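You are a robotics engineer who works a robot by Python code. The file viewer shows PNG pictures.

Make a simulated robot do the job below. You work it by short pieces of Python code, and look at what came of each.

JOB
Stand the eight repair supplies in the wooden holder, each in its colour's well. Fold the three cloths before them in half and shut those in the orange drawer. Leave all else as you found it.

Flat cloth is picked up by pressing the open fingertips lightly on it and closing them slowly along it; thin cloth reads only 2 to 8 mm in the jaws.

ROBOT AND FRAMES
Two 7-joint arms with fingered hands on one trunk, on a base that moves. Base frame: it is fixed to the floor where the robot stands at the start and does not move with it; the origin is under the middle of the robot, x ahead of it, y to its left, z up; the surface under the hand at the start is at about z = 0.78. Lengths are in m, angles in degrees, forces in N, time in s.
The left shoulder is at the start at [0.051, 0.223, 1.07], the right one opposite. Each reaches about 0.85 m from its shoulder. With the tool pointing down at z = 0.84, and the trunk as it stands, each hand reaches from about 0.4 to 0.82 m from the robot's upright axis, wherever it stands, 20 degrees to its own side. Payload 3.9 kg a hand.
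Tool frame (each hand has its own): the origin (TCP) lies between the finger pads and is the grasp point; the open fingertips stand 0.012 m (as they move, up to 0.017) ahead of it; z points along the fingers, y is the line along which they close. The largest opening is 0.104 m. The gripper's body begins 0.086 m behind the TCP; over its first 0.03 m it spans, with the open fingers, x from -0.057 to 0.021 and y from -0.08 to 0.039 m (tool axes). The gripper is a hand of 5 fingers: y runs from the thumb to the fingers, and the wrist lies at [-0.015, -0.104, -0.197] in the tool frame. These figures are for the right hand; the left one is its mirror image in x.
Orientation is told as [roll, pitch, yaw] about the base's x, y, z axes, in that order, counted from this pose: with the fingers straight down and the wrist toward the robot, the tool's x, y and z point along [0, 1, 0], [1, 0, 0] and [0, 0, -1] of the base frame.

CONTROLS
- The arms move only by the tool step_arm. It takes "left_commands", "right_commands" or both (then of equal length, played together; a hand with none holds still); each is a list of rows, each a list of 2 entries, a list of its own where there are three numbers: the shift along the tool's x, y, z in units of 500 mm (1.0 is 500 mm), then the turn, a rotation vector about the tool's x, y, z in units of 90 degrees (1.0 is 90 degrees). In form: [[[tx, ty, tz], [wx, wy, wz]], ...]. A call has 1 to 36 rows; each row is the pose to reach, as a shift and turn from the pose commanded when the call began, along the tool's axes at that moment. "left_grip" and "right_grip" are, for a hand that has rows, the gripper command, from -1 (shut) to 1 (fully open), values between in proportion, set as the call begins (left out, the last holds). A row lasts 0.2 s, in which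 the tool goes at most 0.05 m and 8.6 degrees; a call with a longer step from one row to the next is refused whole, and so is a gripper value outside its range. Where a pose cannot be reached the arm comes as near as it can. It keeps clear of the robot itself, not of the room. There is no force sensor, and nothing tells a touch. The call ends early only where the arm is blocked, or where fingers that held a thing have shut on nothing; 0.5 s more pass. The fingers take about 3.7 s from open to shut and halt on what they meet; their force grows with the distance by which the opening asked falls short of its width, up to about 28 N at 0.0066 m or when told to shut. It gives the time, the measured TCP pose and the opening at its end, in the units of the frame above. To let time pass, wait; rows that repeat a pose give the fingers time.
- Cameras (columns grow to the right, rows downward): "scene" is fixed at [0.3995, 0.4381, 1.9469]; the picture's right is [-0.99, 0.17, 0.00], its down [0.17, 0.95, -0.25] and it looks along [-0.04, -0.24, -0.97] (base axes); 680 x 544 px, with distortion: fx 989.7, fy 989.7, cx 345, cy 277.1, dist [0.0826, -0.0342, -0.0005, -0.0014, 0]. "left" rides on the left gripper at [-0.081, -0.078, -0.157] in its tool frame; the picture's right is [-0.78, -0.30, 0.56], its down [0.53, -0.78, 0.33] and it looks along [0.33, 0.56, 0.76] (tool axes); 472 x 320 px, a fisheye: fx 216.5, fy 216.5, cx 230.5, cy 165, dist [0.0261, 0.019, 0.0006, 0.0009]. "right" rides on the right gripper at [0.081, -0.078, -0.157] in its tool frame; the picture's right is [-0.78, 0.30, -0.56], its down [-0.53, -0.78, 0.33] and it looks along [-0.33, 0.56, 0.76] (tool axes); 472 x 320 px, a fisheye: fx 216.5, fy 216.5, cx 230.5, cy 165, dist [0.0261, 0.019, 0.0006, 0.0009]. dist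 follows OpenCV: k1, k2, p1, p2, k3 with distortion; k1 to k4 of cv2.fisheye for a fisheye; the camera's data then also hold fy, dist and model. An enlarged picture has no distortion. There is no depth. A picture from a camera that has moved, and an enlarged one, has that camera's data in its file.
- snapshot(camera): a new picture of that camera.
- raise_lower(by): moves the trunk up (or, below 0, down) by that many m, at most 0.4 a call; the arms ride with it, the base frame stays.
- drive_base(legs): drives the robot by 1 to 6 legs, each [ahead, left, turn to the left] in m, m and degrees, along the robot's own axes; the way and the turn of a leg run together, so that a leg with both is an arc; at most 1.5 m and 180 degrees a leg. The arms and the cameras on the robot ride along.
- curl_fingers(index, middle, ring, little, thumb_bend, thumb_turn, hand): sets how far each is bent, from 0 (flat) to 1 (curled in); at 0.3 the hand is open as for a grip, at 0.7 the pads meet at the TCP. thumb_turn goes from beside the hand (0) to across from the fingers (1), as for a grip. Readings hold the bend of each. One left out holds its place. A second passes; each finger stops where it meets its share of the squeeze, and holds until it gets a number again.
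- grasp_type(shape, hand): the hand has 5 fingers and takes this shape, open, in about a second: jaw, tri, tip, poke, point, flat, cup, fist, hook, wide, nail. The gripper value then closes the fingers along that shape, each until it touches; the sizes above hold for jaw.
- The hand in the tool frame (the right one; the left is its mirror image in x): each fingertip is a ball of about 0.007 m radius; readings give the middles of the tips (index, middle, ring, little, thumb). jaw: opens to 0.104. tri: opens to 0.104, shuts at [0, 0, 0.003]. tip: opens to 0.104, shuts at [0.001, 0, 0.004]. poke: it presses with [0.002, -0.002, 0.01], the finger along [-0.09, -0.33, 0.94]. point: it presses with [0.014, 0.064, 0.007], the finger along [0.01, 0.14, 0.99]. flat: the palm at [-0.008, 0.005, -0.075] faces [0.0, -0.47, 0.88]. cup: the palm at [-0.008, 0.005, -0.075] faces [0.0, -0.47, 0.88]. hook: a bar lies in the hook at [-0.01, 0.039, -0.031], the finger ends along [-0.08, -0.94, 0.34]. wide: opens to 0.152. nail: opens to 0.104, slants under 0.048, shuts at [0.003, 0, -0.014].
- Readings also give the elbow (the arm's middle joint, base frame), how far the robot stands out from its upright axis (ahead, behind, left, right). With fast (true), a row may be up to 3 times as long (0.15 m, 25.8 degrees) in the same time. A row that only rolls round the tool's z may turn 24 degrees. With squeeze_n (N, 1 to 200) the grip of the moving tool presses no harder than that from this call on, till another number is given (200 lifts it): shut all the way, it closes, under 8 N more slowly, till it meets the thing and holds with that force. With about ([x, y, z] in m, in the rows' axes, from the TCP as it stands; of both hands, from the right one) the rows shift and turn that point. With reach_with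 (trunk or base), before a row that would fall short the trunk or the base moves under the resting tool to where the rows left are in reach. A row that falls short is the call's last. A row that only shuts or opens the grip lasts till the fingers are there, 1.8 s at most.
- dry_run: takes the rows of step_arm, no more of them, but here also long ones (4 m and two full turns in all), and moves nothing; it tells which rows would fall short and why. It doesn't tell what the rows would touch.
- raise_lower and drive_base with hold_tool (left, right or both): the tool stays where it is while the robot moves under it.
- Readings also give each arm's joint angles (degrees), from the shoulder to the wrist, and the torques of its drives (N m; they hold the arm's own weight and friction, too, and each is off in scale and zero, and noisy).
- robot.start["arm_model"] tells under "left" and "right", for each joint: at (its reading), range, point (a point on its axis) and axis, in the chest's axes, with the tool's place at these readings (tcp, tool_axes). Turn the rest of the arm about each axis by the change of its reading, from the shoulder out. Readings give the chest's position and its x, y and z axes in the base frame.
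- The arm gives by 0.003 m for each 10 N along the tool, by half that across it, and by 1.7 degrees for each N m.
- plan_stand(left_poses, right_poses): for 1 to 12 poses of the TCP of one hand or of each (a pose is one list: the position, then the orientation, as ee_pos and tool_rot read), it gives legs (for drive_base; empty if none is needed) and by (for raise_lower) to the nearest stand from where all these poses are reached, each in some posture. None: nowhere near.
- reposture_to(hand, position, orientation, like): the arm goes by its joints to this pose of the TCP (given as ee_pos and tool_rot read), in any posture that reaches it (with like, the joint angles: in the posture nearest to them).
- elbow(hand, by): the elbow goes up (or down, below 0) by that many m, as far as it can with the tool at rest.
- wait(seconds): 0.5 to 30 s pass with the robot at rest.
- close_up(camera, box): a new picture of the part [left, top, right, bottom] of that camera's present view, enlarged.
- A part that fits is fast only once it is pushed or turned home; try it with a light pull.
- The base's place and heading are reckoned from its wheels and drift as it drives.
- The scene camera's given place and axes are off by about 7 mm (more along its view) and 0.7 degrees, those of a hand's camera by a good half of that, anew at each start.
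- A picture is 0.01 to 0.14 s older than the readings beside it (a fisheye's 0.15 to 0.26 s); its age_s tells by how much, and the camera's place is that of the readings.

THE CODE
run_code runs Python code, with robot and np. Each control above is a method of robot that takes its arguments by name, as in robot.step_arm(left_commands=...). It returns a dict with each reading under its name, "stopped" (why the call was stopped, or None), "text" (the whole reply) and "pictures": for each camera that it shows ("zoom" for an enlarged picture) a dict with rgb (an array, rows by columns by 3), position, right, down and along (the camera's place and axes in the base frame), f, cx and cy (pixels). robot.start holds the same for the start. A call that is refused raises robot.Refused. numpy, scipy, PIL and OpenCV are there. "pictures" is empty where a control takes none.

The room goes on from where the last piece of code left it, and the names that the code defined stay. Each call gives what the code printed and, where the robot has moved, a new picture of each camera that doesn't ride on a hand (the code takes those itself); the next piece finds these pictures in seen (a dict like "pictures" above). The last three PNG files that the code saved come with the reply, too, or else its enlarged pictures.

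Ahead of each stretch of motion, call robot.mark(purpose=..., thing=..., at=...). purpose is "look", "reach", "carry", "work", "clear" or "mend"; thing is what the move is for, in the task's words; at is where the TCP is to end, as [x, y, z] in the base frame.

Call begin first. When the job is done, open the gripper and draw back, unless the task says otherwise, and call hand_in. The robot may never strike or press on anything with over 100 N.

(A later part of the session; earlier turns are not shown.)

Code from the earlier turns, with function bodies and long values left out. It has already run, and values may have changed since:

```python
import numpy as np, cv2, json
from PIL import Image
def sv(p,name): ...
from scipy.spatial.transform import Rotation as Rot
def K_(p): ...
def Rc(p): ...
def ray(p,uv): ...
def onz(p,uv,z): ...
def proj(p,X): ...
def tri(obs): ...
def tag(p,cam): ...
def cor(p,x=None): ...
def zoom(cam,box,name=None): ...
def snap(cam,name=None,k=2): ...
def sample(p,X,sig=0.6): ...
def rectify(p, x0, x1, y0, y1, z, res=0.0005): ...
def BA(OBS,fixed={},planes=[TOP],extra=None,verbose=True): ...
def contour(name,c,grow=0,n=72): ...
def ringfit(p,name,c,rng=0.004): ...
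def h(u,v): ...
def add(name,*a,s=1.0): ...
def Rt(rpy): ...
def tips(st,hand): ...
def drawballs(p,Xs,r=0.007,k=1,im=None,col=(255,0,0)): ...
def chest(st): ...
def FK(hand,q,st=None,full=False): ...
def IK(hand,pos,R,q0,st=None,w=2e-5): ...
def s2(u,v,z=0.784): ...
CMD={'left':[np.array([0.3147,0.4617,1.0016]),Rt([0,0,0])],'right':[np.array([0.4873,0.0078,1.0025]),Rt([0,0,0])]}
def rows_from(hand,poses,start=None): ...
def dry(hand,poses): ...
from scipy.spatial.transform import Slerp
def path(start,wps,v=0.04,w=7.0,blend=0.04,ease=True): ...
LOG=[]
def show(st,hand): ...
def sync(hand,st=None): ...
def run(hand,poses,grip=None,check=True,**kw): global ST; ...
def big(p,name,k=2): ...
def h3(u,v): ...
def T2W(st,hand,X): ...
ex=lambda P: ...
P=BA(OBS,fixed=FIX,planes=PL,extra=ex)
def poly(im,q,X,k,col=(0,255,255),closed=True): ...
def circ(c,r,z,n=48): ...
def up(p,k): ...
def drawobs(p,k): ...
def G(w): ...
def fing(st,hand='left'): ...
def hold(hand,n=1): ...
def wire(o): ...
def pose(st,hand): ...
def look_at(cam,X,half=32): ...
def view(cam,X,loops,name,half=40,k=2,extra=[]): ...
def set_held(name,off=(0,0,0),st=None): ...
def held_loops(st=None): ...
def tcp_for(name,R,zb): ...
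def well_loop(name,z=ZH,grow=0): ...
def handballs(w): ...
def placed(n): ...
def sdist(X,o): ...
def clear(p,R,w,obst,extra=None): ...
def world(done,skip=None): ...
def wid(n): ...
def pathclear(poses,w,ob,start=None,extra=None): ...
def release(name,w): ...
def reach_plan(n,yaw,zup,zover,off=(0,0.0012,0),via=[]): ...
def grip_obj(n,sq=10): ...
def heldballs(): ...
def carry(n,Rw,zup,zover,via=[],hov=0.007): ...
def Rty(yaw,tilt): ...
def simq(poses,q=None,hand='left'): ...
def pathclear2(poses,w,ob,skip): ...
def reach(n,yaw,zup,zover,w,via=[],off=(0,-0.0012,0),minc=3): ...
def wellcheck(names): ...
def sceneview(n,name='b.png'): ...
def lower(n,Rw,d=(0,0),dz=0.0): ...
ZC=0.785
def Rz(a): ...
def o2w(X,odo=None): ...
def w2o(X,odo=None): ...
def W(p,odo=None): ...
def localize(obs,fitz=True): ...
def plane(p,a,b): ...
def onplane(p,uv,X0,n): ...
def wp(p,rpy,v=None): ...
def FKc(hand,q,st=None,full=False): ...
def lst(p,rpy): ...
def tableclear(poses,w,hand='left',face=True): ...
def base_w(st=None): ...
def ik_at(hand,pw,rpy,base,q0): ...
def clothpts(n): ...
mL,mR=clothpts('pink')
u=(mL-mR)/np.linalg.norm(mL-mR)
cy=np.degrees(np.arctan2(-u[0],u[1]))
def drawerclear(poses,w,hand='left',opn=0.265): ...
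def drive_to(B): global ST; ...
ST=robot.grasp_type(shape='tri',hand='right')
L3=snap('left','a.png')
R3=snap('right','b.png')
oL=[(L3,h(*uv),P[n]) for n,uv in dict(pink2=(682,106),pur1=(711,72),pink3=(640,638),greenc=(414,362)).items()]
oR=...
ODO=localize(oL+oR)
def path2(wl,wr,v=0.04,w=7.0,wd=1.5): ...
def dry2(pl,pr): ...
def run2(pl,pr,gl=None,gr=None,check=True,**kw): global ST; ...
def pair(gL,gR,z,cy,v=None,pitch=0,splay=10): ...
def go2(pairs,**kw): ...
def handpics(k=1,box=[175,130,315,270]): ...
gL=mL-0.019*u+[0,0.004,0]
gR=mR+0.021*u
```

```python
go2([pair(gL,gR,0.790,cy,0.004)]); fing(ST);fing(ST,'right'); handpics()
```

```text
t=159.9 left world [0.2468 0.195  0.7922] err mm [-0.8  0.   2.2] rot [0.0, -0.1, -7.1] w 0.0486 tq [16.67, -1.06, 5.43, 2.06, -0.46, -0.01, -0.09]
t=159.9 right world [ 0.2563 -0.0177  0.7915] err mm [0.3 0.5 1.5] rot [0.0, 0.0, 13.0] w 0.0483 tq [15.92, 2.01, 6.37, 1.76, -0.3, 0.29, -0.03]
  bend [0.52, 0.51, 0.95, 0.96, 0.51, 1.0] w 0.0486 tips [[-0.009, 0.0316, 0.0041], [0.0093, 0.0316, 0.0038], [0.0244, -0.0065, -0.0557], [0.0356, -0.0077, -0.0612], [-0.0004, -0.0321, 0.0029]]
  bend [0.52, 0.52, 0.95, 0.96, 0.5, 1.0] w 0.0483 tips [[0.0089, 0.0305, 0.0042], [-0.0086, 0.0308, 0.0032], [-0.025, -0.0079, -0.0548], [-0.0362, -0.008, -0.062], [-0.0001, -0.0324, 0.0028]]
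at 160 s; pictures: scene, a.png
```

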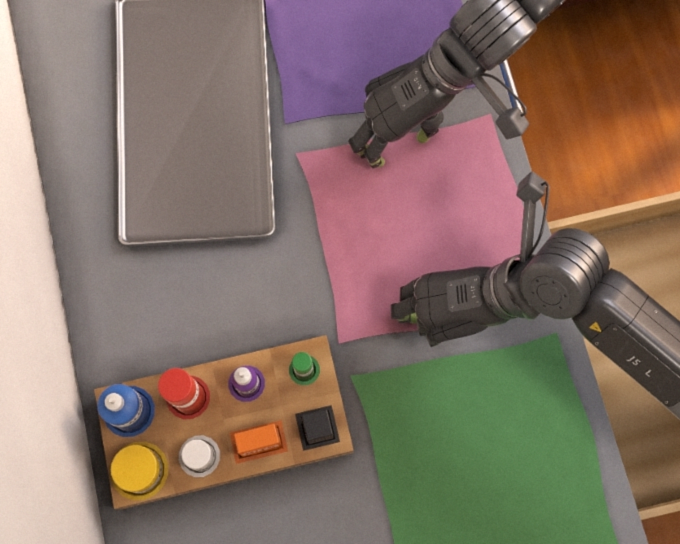

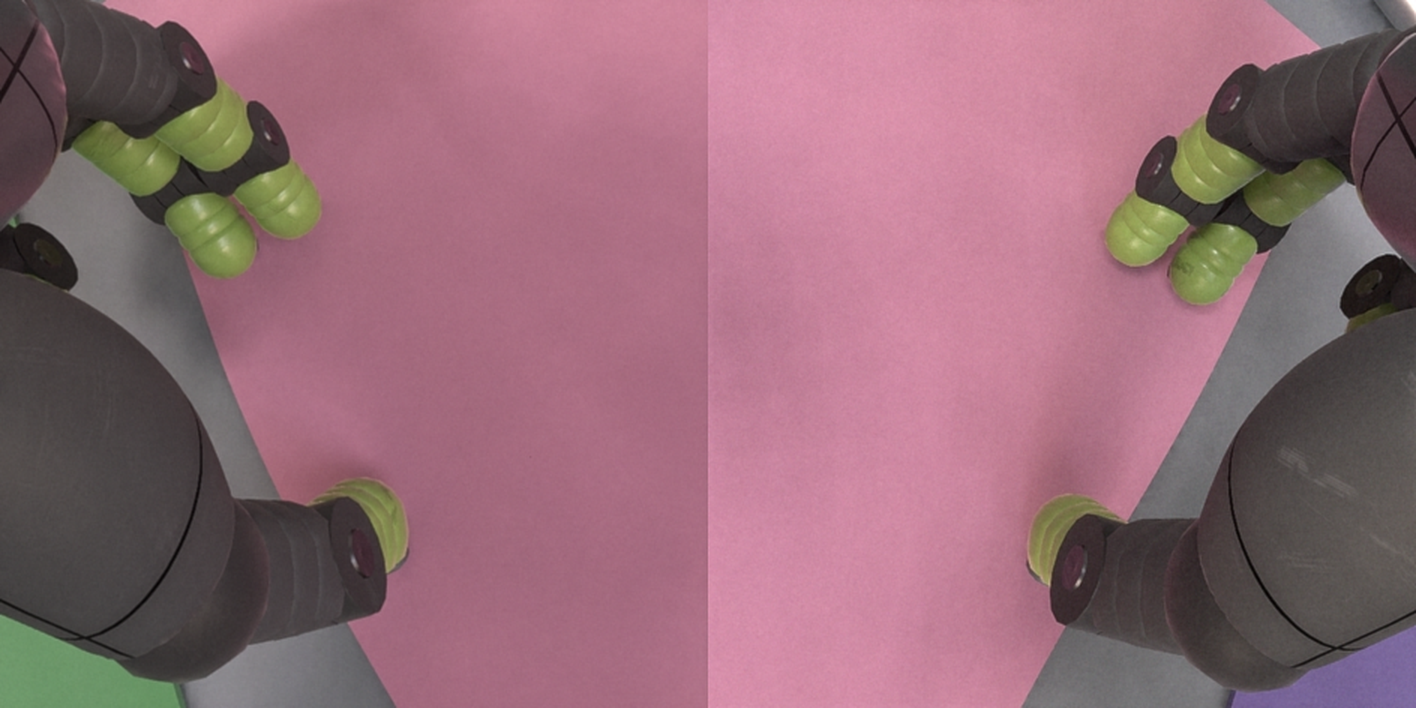

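```python
robot.mark(purpose='work',thing='pink cloth',at=CMD['left'][0].tolist())
run2(hold('left',10),hold('right',10),gl=-1,gr=-1,squeeze_n=20); fing(ST);fing(ST,'right'); handpics()
```

```text
t=164.4 left world [0.2471 0.1955 0.7915] err mm [-0.5  0.5  1.5] rot [0.0, -0.1, -7.1] w 0.0 tq [17.15, -1.3, 5.93, 2.61, -0.51, 0.28, -0.03]
t=164.4 right world [ 0.2562 -0.0182  0.7902] err mm [ 0.2 -0.   0.2] rot [0.0, 0.1, 13.0] w 0.0034 tq [18.44, 1.53, 7.04, 1.61, -0.34, 0.58, -0.01]
  bend [0.72, 0.68, 1.0, 1.0, 0.72, 1.0] w 0.0 tips [[-0.0078, -0.0059, 0.0005], [0.009, 0.0107, 0.0017], [0.0251, -0.0035, -0.0657], [0.0372, -0.0063, -0.071], [0.0032, -0.0014, 0.0]]
  bend [0.72, 0.7, 1.0, 1.0, 0.72, 1.0] w 0.0034 tips [[0.0077, -0.0042, 0.0017], [-0.0088, 0.0099, 0.0016], [-0.0252, -0.0057, -0.065], [-0.0368, -0.0061, -0.0703], [-0.0019, 0.0021, -0.003]]
at 164 s; pictures: scene, a.png
```

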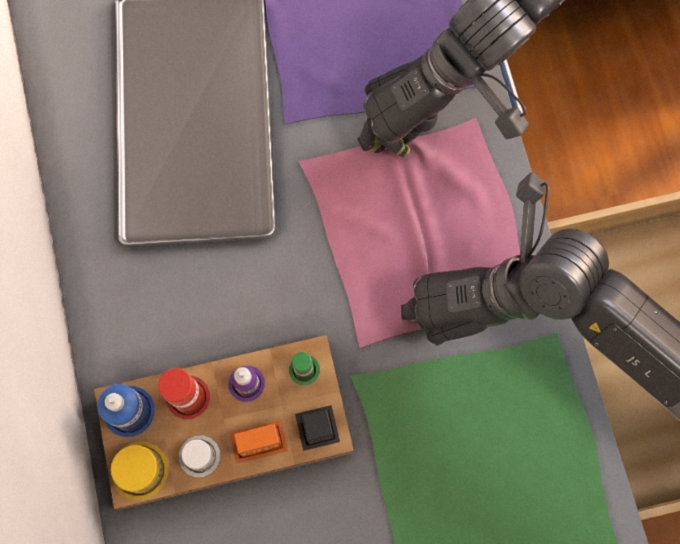

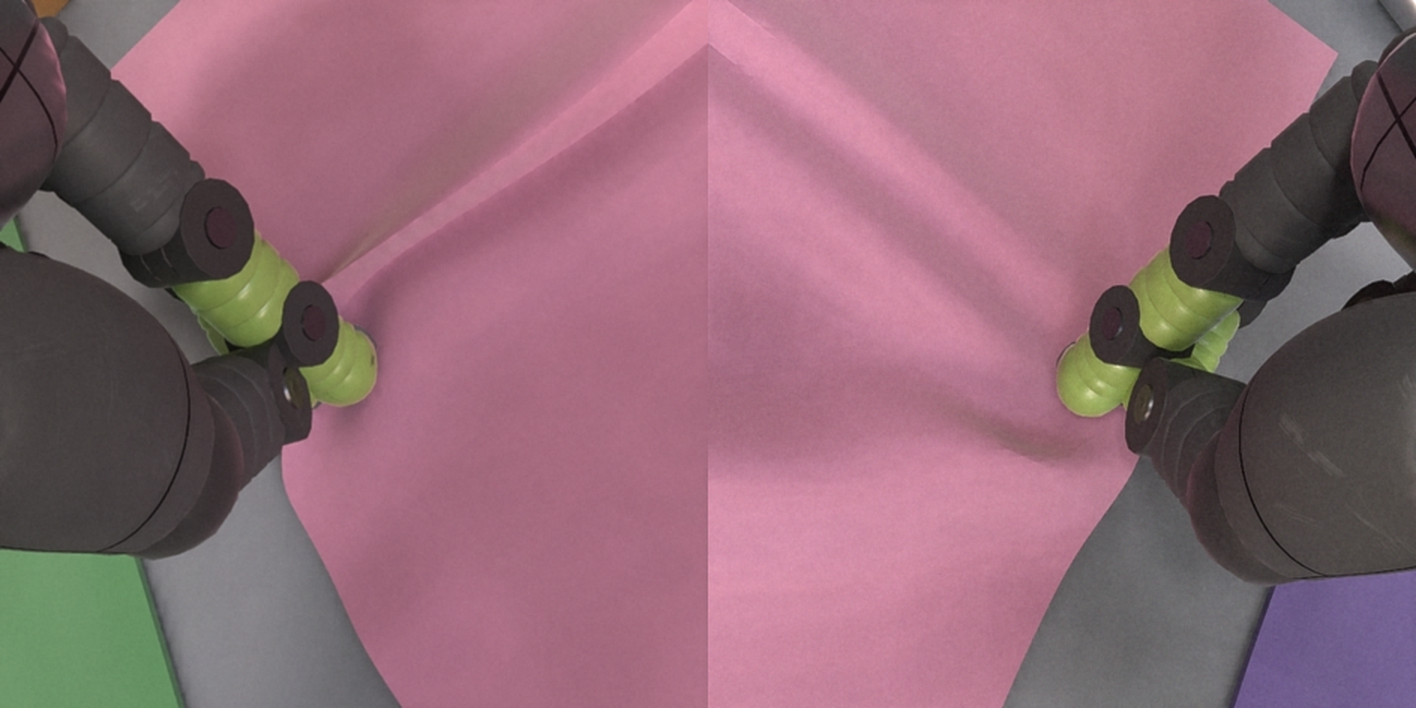

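```python
robot.mark(purpose='work',thing='pink cloth',at=w2o(np.r_[gL[:2],0.82]).tolist())
go2([pair(gL,gR,0.82,cy,0.008)]); fing(ST);fing(ST,'right'); handpics()
zoom('scene',[280,90,560,370],'b.png')
```

```text
time: 165.9
left_ee_pos: [0.2434, 0.2033, 0.8221]
left_tool_rot: [0.0, 0.0, -7.1]
left_gripper_width: 0.0
left_shape: tri
left_bend: [0.72, 0.68, 1.0, 1.0, 0.72, 1.0]
left_fingertips: [[-0.0078, -0.0059, 0.0005], [0.009, 0.0107, 0.0017], [0.0251, -0.0035, -0.0657], [0.0372, -0.0063, -0.071], [0.0032, -0.0014, 0.0]]
left_joint angles: [82.8, 7.8, -71.5, 64.9, 42.4, -71.4, 47.5]
left_joint torques: [18.15, -1.68, 6.63, 2.25, -0.52, 0.4, -0.06]
left_elbow: [-0.062, 0.457, 0.988]
right_ee_pos: [0.2544, -0.0099, 0.8213]
right_tool_rot: [0.0, 0.1, 13.1]
right_gripper_width: 0.0
right_shape: tri
right_bend: [0.7, 0.7, 0.95, 0.96, 0.7, 1.0]
right_fingertips: [[0.0089, 0.0024, 0.0035], [-0.0094, 0.0067, 0.0037], [-0.0242, -0.0083, -0.0553], [-0.0351, -0.009, -0.0609], [-0.0018, -0.0048, 0.0034]]
right_joint angles: [78.6, 37.4, -65.1, 75.0, 57.4, -63.5, 23.6]
right_joint torques: [18.71, 2.1, 7.4, 1.66, -0.2, 0.58, 0.03]
right_elbow: [-0.106, -0.2, 0.986]
left joints allow a turn about the tool's z of: [70.0, -60.0]
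right joints allow a turn about the tool's z of: [100.0, -60.0]
trunk travel left (down, up): [-0.192, 0.2]
robot x, y, heading: [-0.421, 0.1999, 1.1]
stands out: [0.72, 0.42, 0.32, 0.49]
chest position: [-0.4095, 0.1993, 1.0743]
chest axes: [[0.9891, 0.0225, -0.1457], [-0.0226, 0.9997, 0.0011], [0.1457, 0.0022, 0.9893]]
stopped in row 6 (right hand): the held thing left the tool; the commanded pose is now the measured one
Traceback (most recent call last):
  File "code76", line 3, in <module>
    go2([pair(gL,gR,0.82,cy,0.008)]); fing(ST);fing(ST,'right'); handpics()
    ~~~^^^^^^^^^^^^^^^^^^^^^^^^^^^^^
  File "code72", line 34, in go2
    pl,pr=path2([a for a,b in pairs],[b for a,b in pairs]); run2(pl,pr,**kw)
                                                            ~~~~^^^^^^^^^^^^
  File "code72", line 27, in run2
    if ST['stopped']: print(ST['text']); sync('left');sync('right'); raise RuntimeError('stopped: '+str(ST['stopped']))
                                                                     ^^^^^^^^^^^^^^^^^^^^^^^^^^^^^^^^^^^^^^^^^^^^^^^^^^
RuntimeError: stopped: stopped in row 6 (right hand): the held thing left the tool; the commanded pose is now the measured one
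at 166 s; pictures: scene
```

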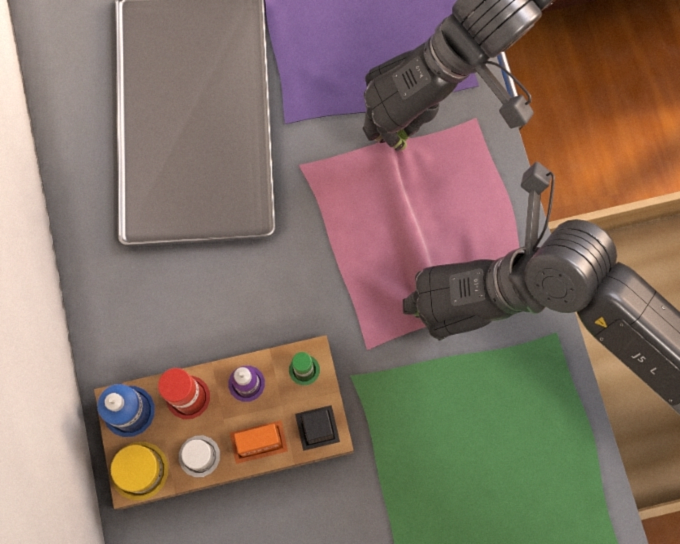

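```python
handpics(box=[150,110,350,310])
zoom('scene',[280,90,560,370],'b.png')
z=zoom('right',[0,0,160,160]); big(z,'c.png',2)
```

```text
at 166 s; pictures: a.png, b.png, c.png
```

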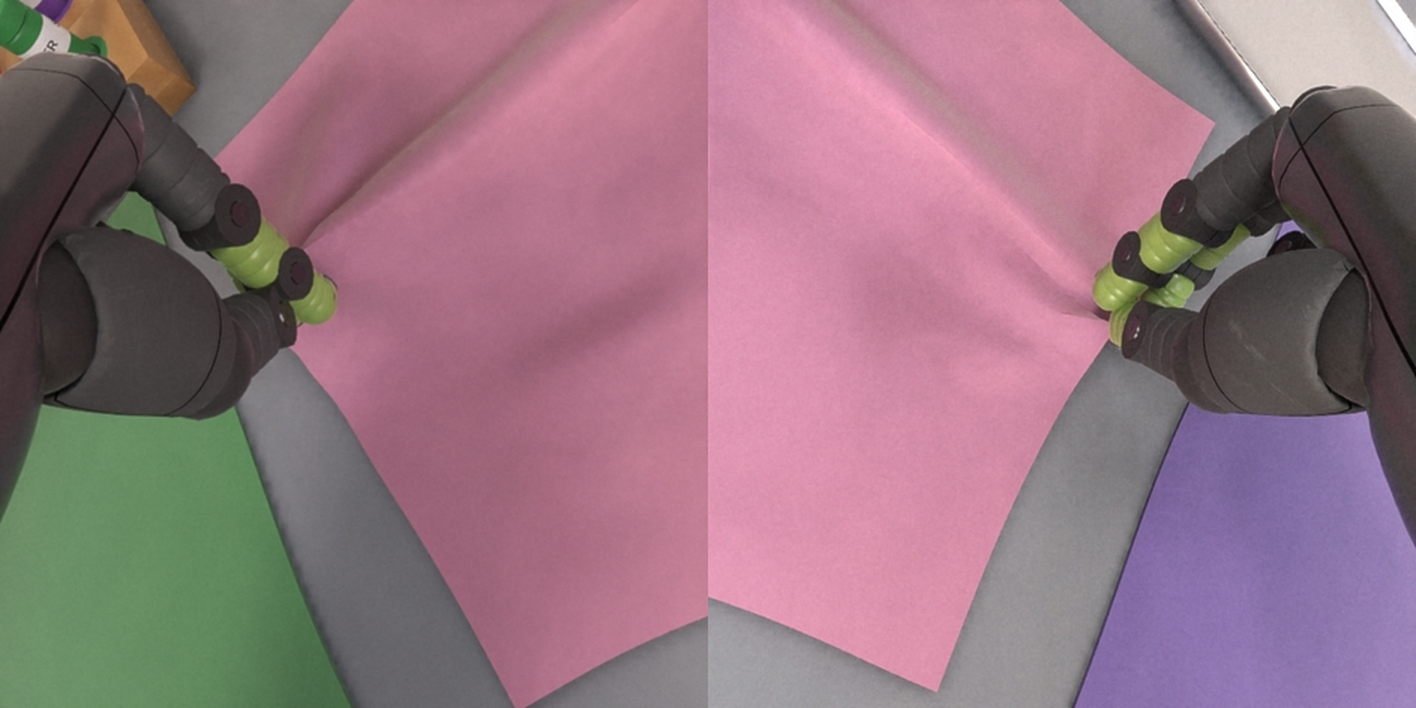

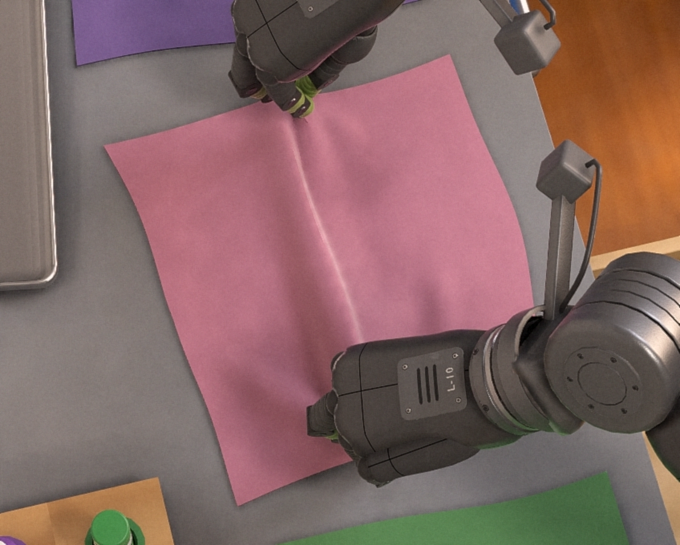

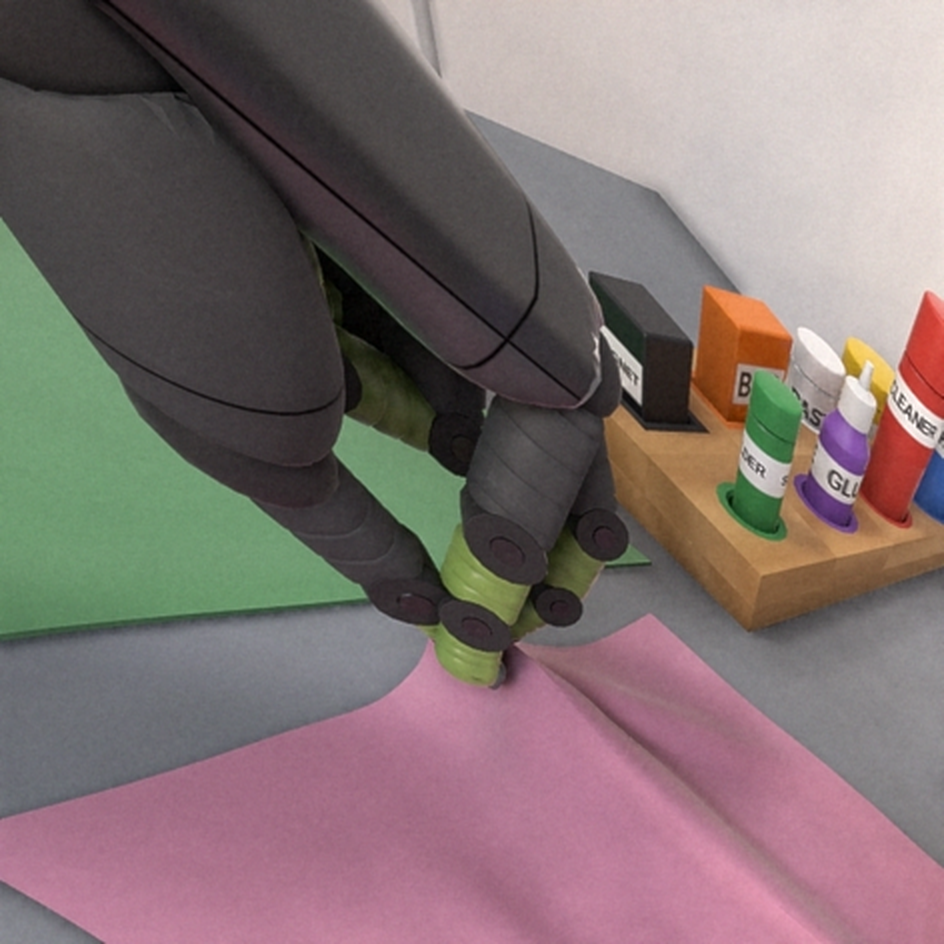

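```python
z=zoom('left',[320,0,460,140]); big(z,'a.png',2)
z=zoom('right',[190,170,270,250]); big(z,'b.png',2)
z=zoom('scene',[350,100,450,180],'c.png')
```

```text
at 166 s; pictures: a.png, b.png, c.png
```

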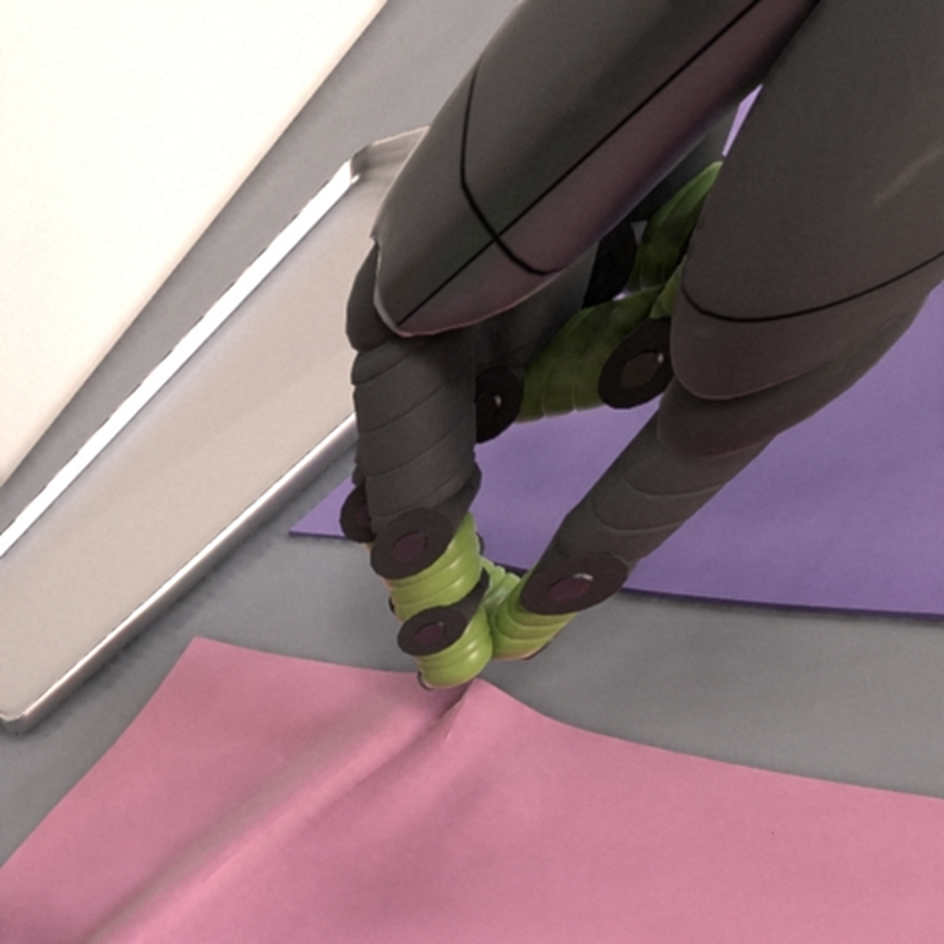

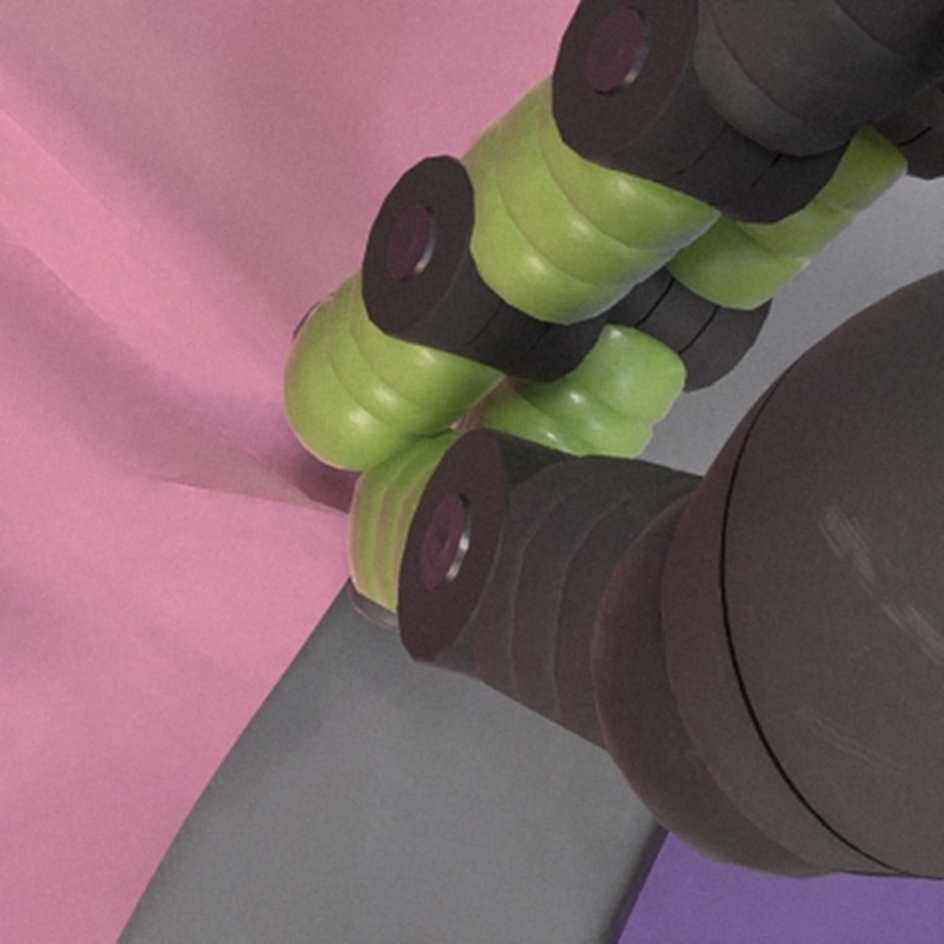

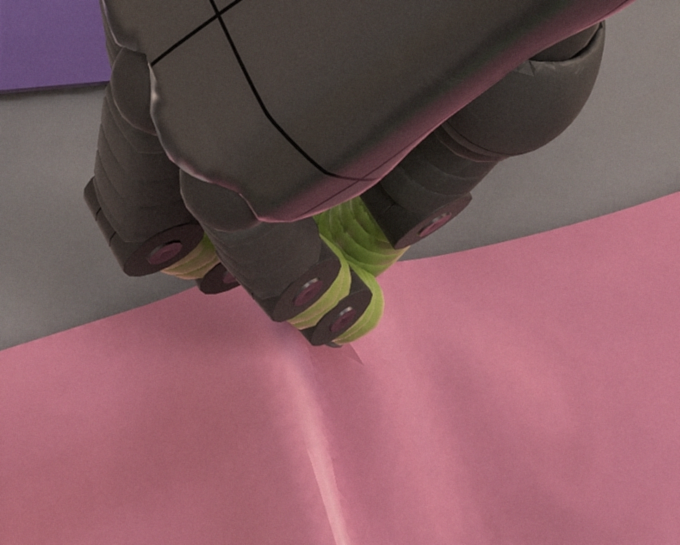

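```python
za_=zoom('left',[320,0,460,140]); zsb=zoom('scene',[280,90,560,370]); zrb=zoom('right',[111,110,311,310]); zlb=zoom('left',[150,110,350,310]); zrc=zoom('right',[0,0,160,160])
FR=onz(W(zsb),(105,145),ZC); NR=onz(W(zsb),(450,55),ZC); FL=onz(W(zsb),(238,505),ZC); NL=onz(W(zlb),(519/1.5,708/1.5),ZC)
print('FR',FR,onz(W(za_),h(195,637),ZC),'NR',NR,onz(W(zrb),((938-708)/1.5,692/1.5),ZC),'FL',FL,'NL',NL)
for z_ in(0.80,0.805,0.81): print(z_,onz(W(za_),h(478,679),z_))
pl_=o2w(ST['left_ee_pos'])+[0,0,-0.003]; print('left pinch',pl_,np.linalg.norm(pl_-FL),np.linalg.norm(pl_-NL))
print('right tcp',o2w(ST['right_ee_pos']),(FR+NR)/2,np.linalg.norm(FR-NR))
Image.fromarray(rectify(W(zsb),0.1,0.42,-0.08,0.26,0.795,res=0.0004)).save('a.png')
```

```text
FR [ 0.381  -0.0186  0.785 ] [ 0.381  -0.0161  0.785 ] NR [ 0.1502 -0.0402  0.785 ] [ 0.1502 -0.0389  0.785 ] FL [0.3401 0.2269 0.785 ] NL [0.1374 0.2053 0.785 ]
0.8 [ 0.2573 -0.0201  0.8   ]
0.805 [ 0.2546 -0.0158  0.805 ]
0.81 [ 0.252  -0.0116  0.81  ]
left pinch [0.2467 0.1954 0.8176] 0.10384850843694322 0.1145011806783308
right tcp [ 0.2561 -0.0179  0.8198] [ 0.2656 -0.0294  0.785 ] 0.23182664375871187
at 166 s; pictures: a.png
```

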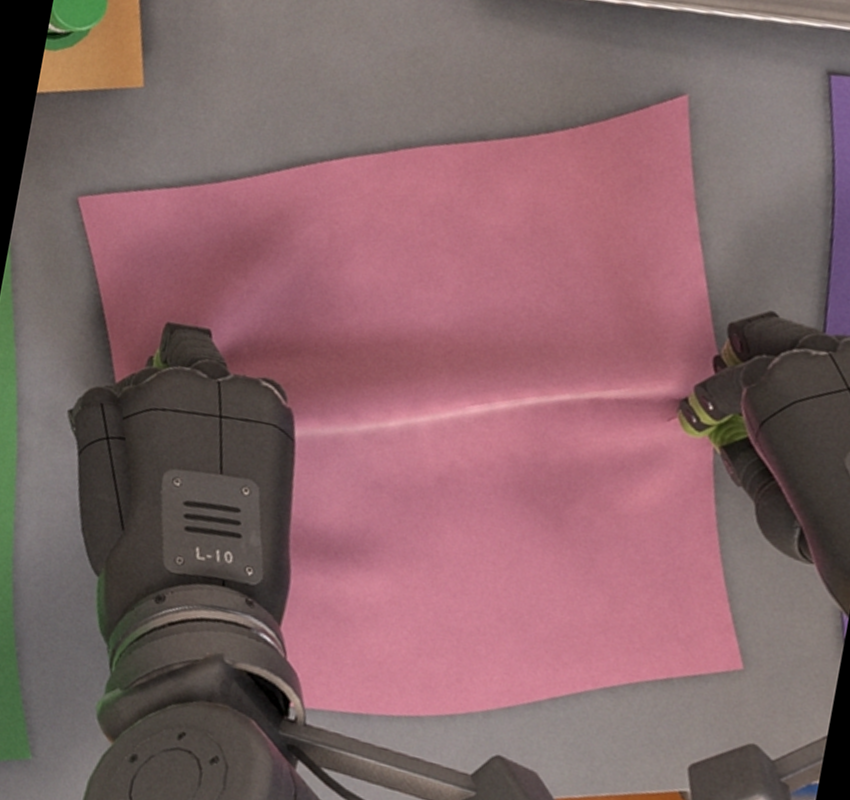

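```python
gR=np.array([0.2635,-0.007,0])
robot.mark(purpose='mend',thing='pink cloth',at=w2o(np.r_[gR[:2],0.789]).tolist())
ST=robot.grasp_type(shape='jaw',hand='right')
rot=(0,1.5,cy+10)
run('right',path(CMD['right'],[wp(np.r_[gR[:2],0.81],rot,0.0018),wp(np.r_[gR[:2],0.7885],rot,0.005)]),grip=G(0.05)); fing(ST,'right'); print(o2w(ST['right_ee_pos']),ST['right_joint torques'])
z=zoom('left',[340,20,440,120]); big(z,'a.png',2)
```

```text
t=170.9 stopped=None right: pos [0.2622, 0.0019, 0.7933] rot [0.2, 1.0, 12.8] w 0.0503 q [77.0, 33.9, -65.6, 70.3, 56.1, -61.3, 23.0] elbow [-0.099, -0.184, 0.975]
  bend [0.51, 0.51, 0.51, 0.51, 0.52, 1.0] w 0.0503 tips [[0.0045, 0.0324, 0.0039], [-0.0106, 0.0316, 0.0031], [-0.0277, 0.0315, 0.0003], [-0.0416, 0.0351, -0.0124], [0.0005, -0.0345, 0.0033]]
[ 0.264  -0.0062  0.7918] [14.58, 2.29, 4.97, 1.39, -0.23, -0.02, 0.08]
at 171 s; pictures: scene, a.png
```

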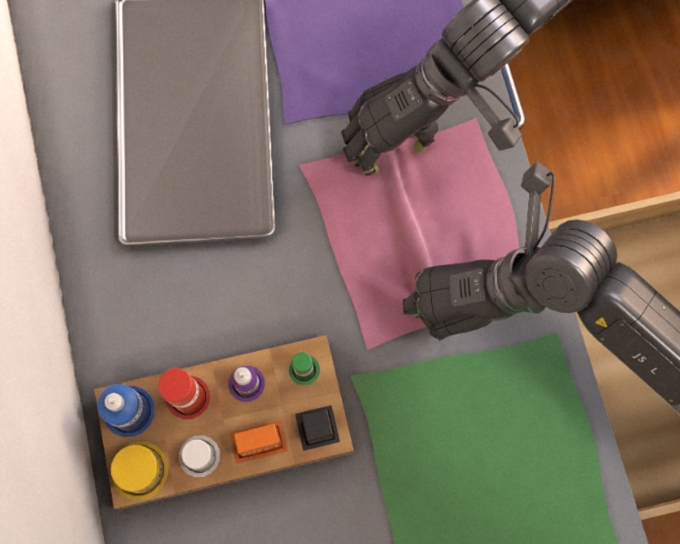

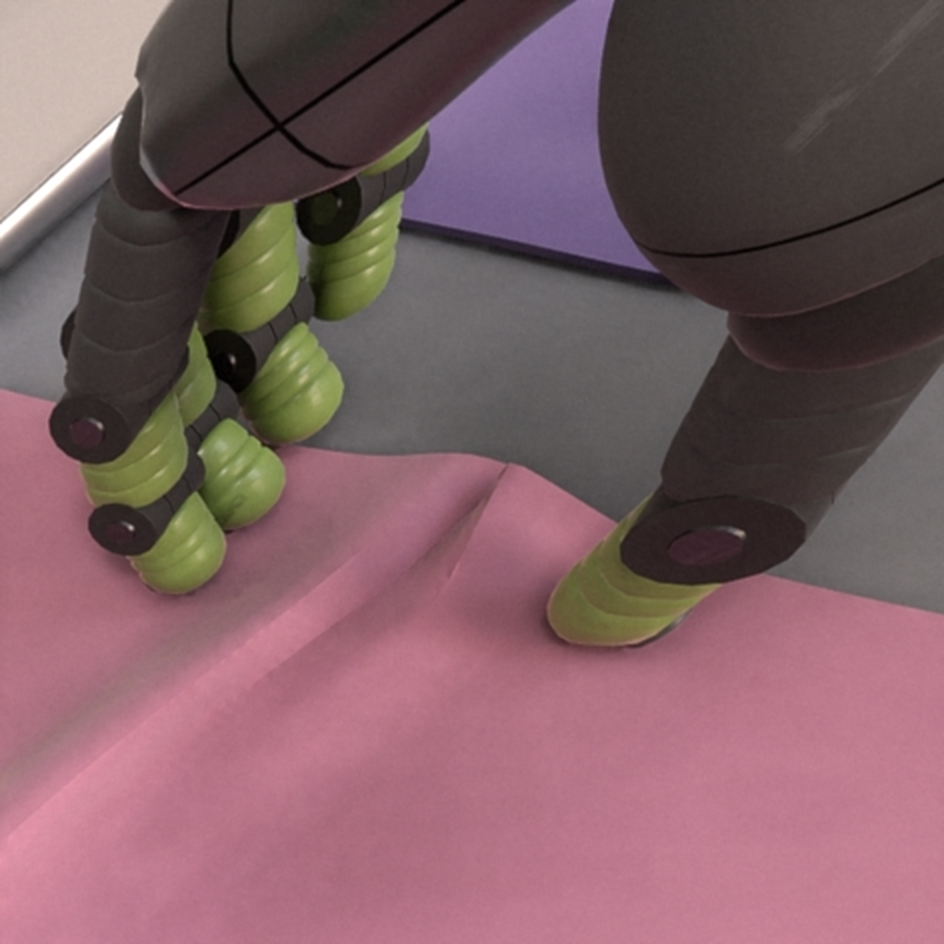

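```python
run('right',hold('right',5),grip=G(0.018)); fing(ST,'right'); print(o2w(ST['right_ee_pos']))
z=zoom('left',[340,20,440,120]); big(z,'a.png',2)
run('right',hold('right',4),grip=-1,squeeze_n=20); fing(ST,'right'); print(o2w(ST['right_ee_pos']))
z=zoom('left',[340,20,440,120]); big(z,'b.png',2)
```

```text
t=173.2 stopped=None right: pos [0.2619, 0.0015, 0.7923] rot [0.2, 1.3, 12.8] w 0.0127 q [77.0, 33.9, -65.6, 70.2, 56.2, -61.5, 23.0] elbow [-0.099, -0.183, 0.975]
  bend [0.7, 0.65, 0.69, 0.69, 0.66, 1.0] w 0.0127 tips [[0.0062, 0.01, 0.0031], [-0.0117, 0.0139, 0.0034], [-0.0281, 0.0089, -0.0001], [-0.0433, 0.0109, -0.0115], [0.0006, -0.009, 0.0022]]
[ 0.2637 -0.0066  0.7908]
t=174.7 stopped=None right: pos [0.2614, 0.0008, 0.7929] rot [0.2, 1.4, 12.8] w 0.0055 q [77.0, 33.9, -65.6, 70.1, 56.4, -61.6, 22.9] elbow [-0.099, -0.183, 0.975]
  bend [0.69, 0.68, 0.7, 0.71, 0.7, 1.0] w 0.0055 tips [[0.0066, 0.0098, 0.0043], [-0.0114, 0.011, 0.0034], [-0.0274, 0.0038, -0.0009], [-0.0429, 0.0071, -0.012], [0.0004, -0.0048, 0.0006]]
[ 0.2632 -0.0072  0.7914]
at 175 s; pictures: scene, a.png, b.png
```

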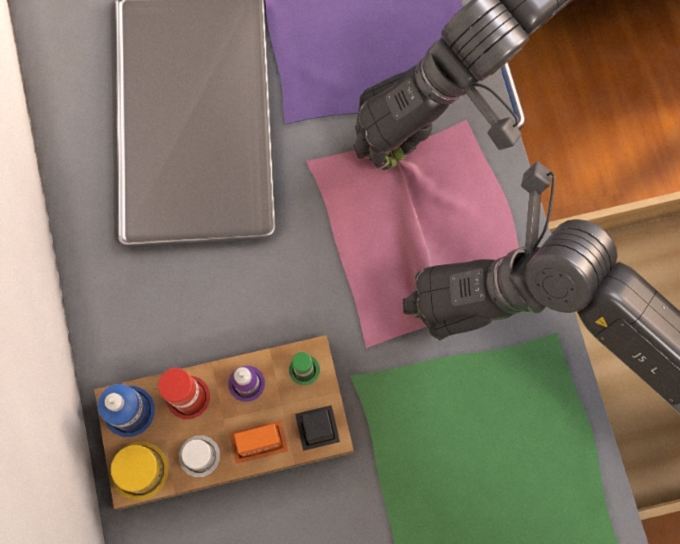

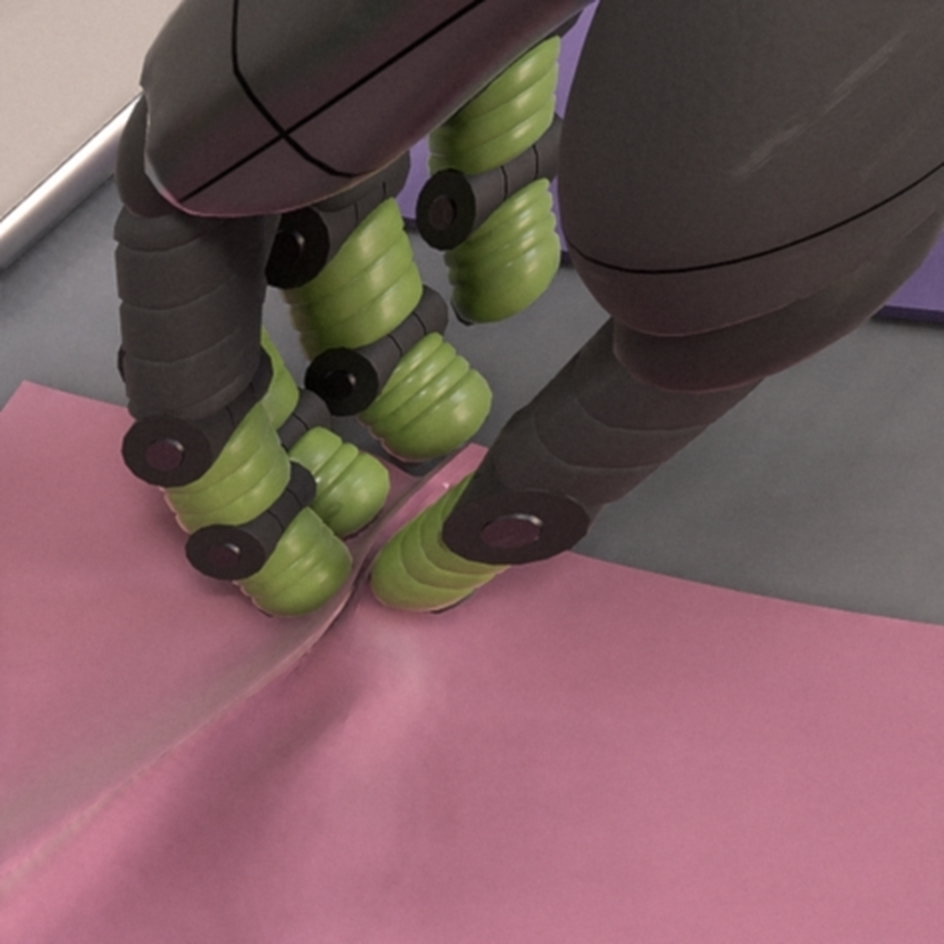

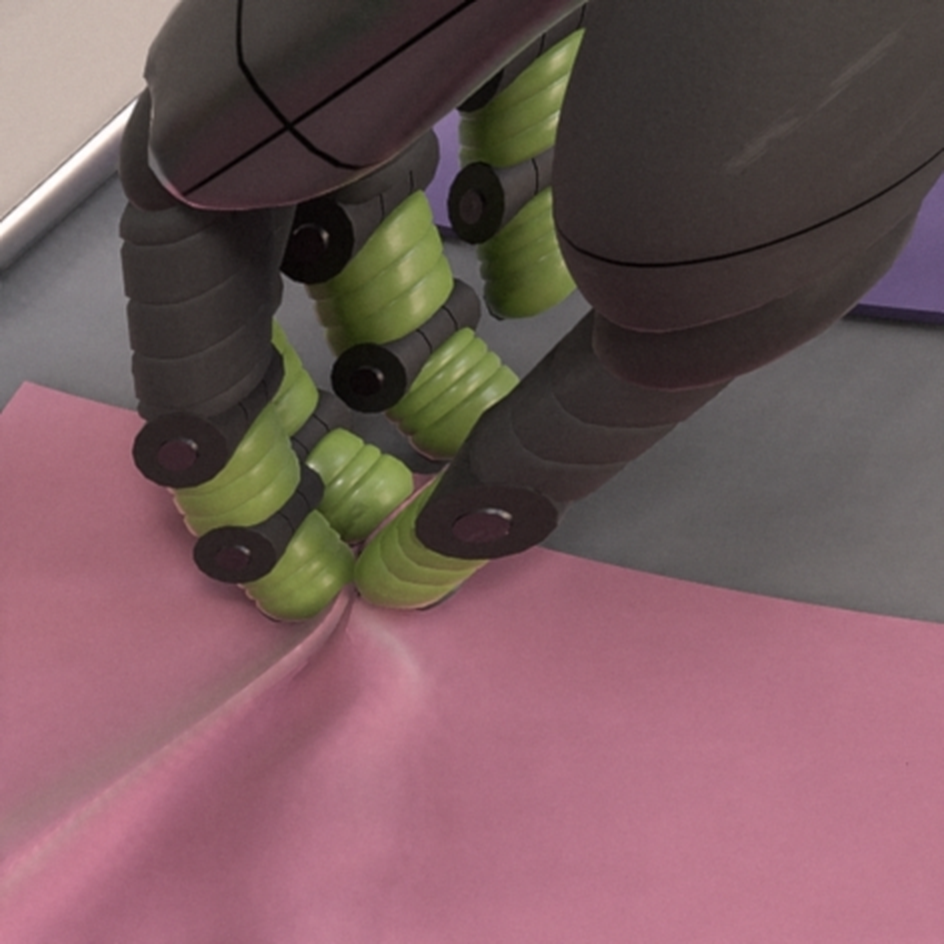

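```python
robot.mark(purpose='work',thing='pink cloth',at=w2o(np.r_[gR[:2],0.82]).tolist())
try: run('right',path(CMD['right'],[wp(np.r_[gR[:2],0.82],rot,0.007)]))
except RuntimeError as e: print(e)
fing(ST,'right')
z=zoom('left',[320,0,460,140]); big(z,'a.png',2)
```

```text
t=176.2 stopped=None right: pos [0.2621, 0.0013, 0.8214] rot [0.2, 1.5, 12.8] w 0.0023 q [79.4, 34.2, -64.5, 71.2, 57.4, -65.0, 22.7] elbow [-0.095, -0.185, 0.987]
  bend [0.67, 0.7, 0.71, 0.71, 0.71, 1.0] w 0.0023 tips [[0.0036, 0.0092, 0.0045], [-0.0111, 0.0088, 0.0028], [-0.028, 0.0035, -0.0005], [-0.0425, 0.0053, -0.0114], [-0.0016, -0.0044, 0.001]]
at 176 s; pictures: scene, a.png
```

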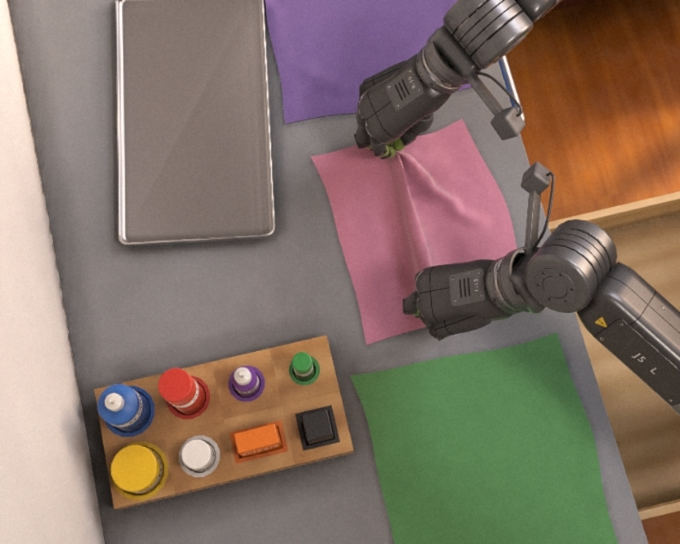

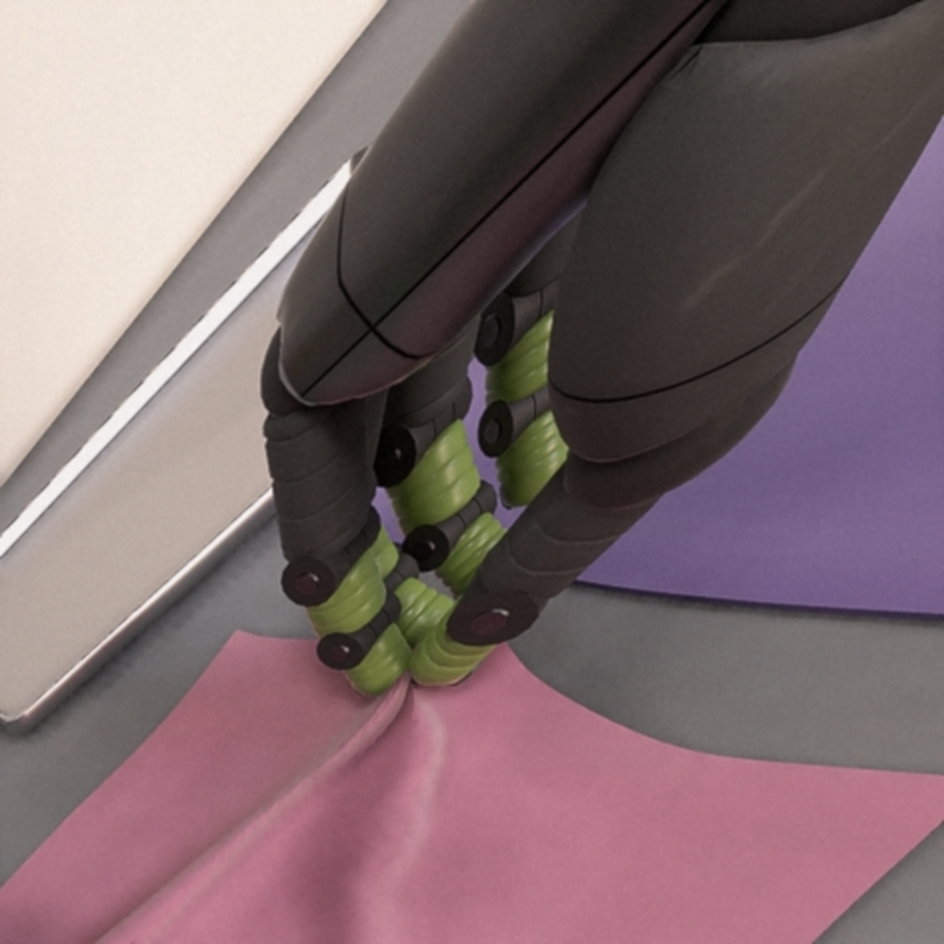

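```python
HL=o2w(CMD['left'][0]); HR=o2w(CMD['right'][0]); print(HL,HR,np.linalg.norm(HL-HR))
HALF=np.linalg.norm((HL-HR)[:2])/2; MID=(HL+HR)/2; u=(HL-HR)*[1,1,0]/(2*HALF); cy=np.degrees(np.arctan2(-u[0],u[1])); print(MID,cy)
def bar(c,yaw,v=None,pitch=0,half=None,splay=10):
    half=HALF if half is None else half; a=np.radians(yaw); e=np.array([-np.sin(a),np.cos(a),0]); c=np.array(c,float)
    Rr=lambda s:Rz(a-ODO[3])@Rot.from_euler('y',pitch,degrees=True).as_matrix()@Rt([0,0,s*splay])
    L=(w2o(c+half*e),Rr(-1)); R_=(w2o(c-half*e),Rr(1))
    return (L,R_) if v is None else (L+(v,),R_+(v,))
robot.mark(purpose='work',thing='pink cloth',at=w2o([HL[0]-0.01,HL[1],0.92]).tolist())
go2([bar((MID[0]-0.01,MID[1],0.92),3.5,0.014)])
snap('left','a.png');snap('right','b.png')
```

```text
[0.2467 0.1954 0.8206] [ 0.2635 -0.007   0.82  ] 0.20307349436740646
[0.2551 0.0942 0.8203] 4.744148868633452
t=178.3 left world [0.2387 0.1958 0.9203] err mm [-0.2  0.3  0.3] rot [0.1, 0.0, -6.1] w 0.0 tq [18.08, -1.22, 6.61, 1.92, -0.53, 0.39, -0.05]
t=178.3 right world [ 0.2514 -0.0071  0.9206] err mm [0.1 0.1 0.6] rot [-0.1, -0.2, 13.8] w 0.0023 tq [18.63, 0.56, 7.24, 0.88, -0.31, 0.57, -0.02]
at 179 s; pictures: scene, a.png, b.png
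```

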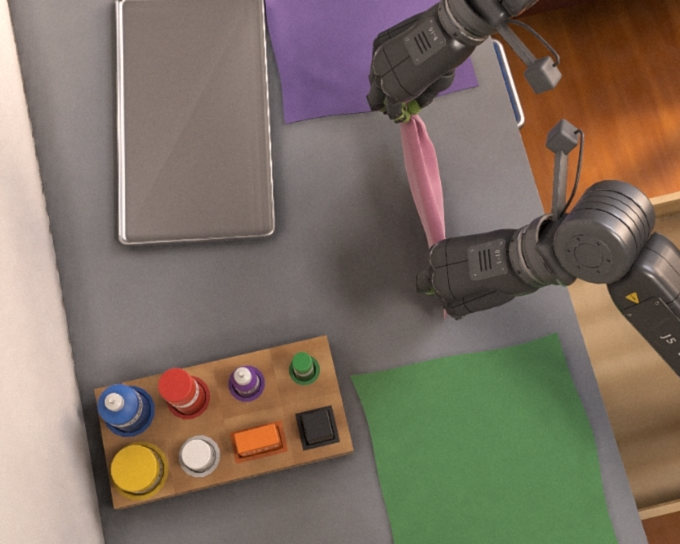

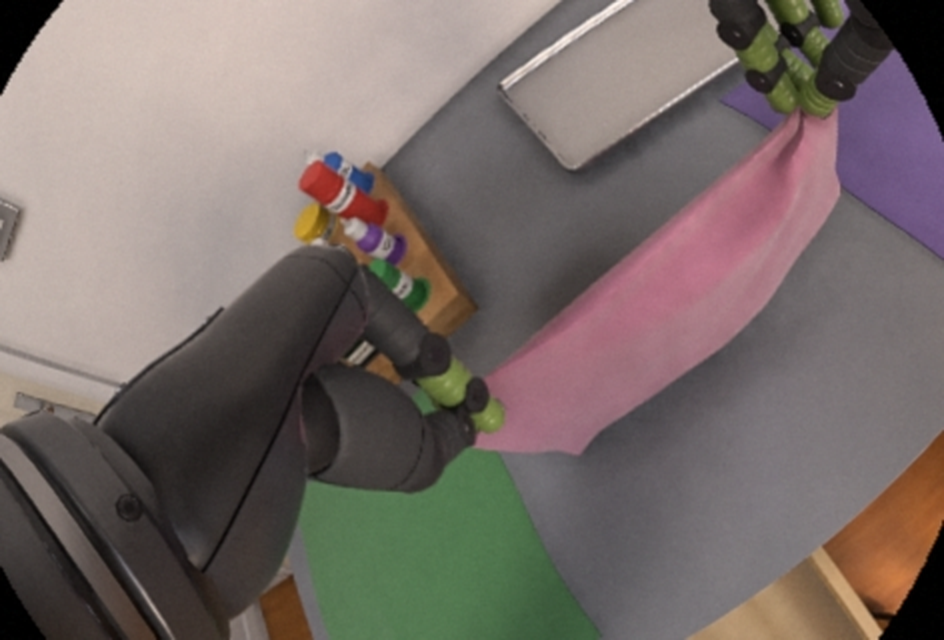

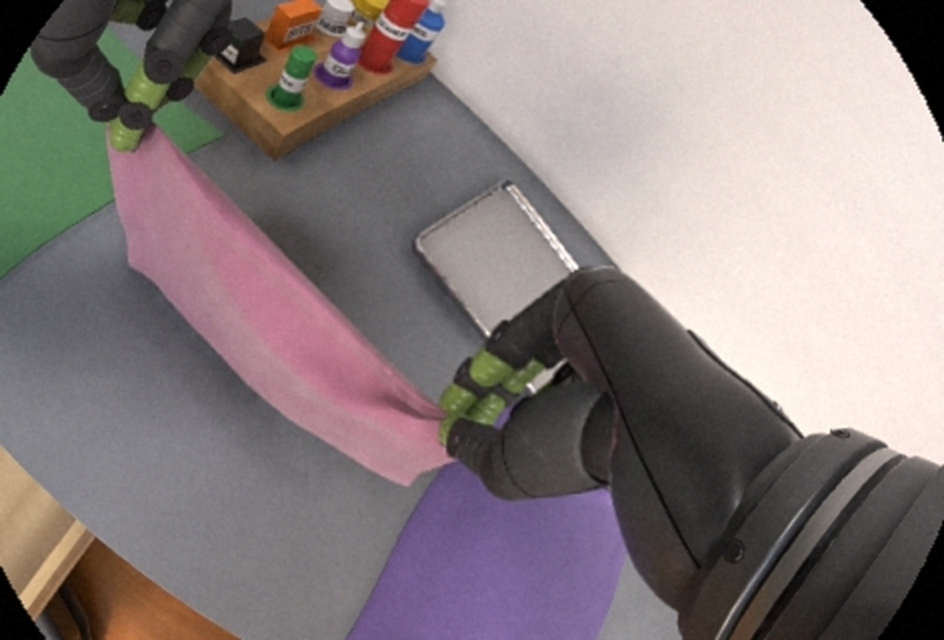

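```python
La=snap('left');Ra=snap('right')
print(tri([(W(La),h(583,454)),(W(Ra),h(128,264))]),tri([(W(La),h(840,195)),(W(Ra),h(408,486))]))
zoom('scene',[340,90,540,340],'a.png')
```

```text
(array([0.224, 0.19 , 0.809]), array([0.0004, 0.0004])) (array([ 0.2457, -0.042 ,  0.8184]), array([0.0008, 0.0008]))
at 180 s; pictures: a.png
```

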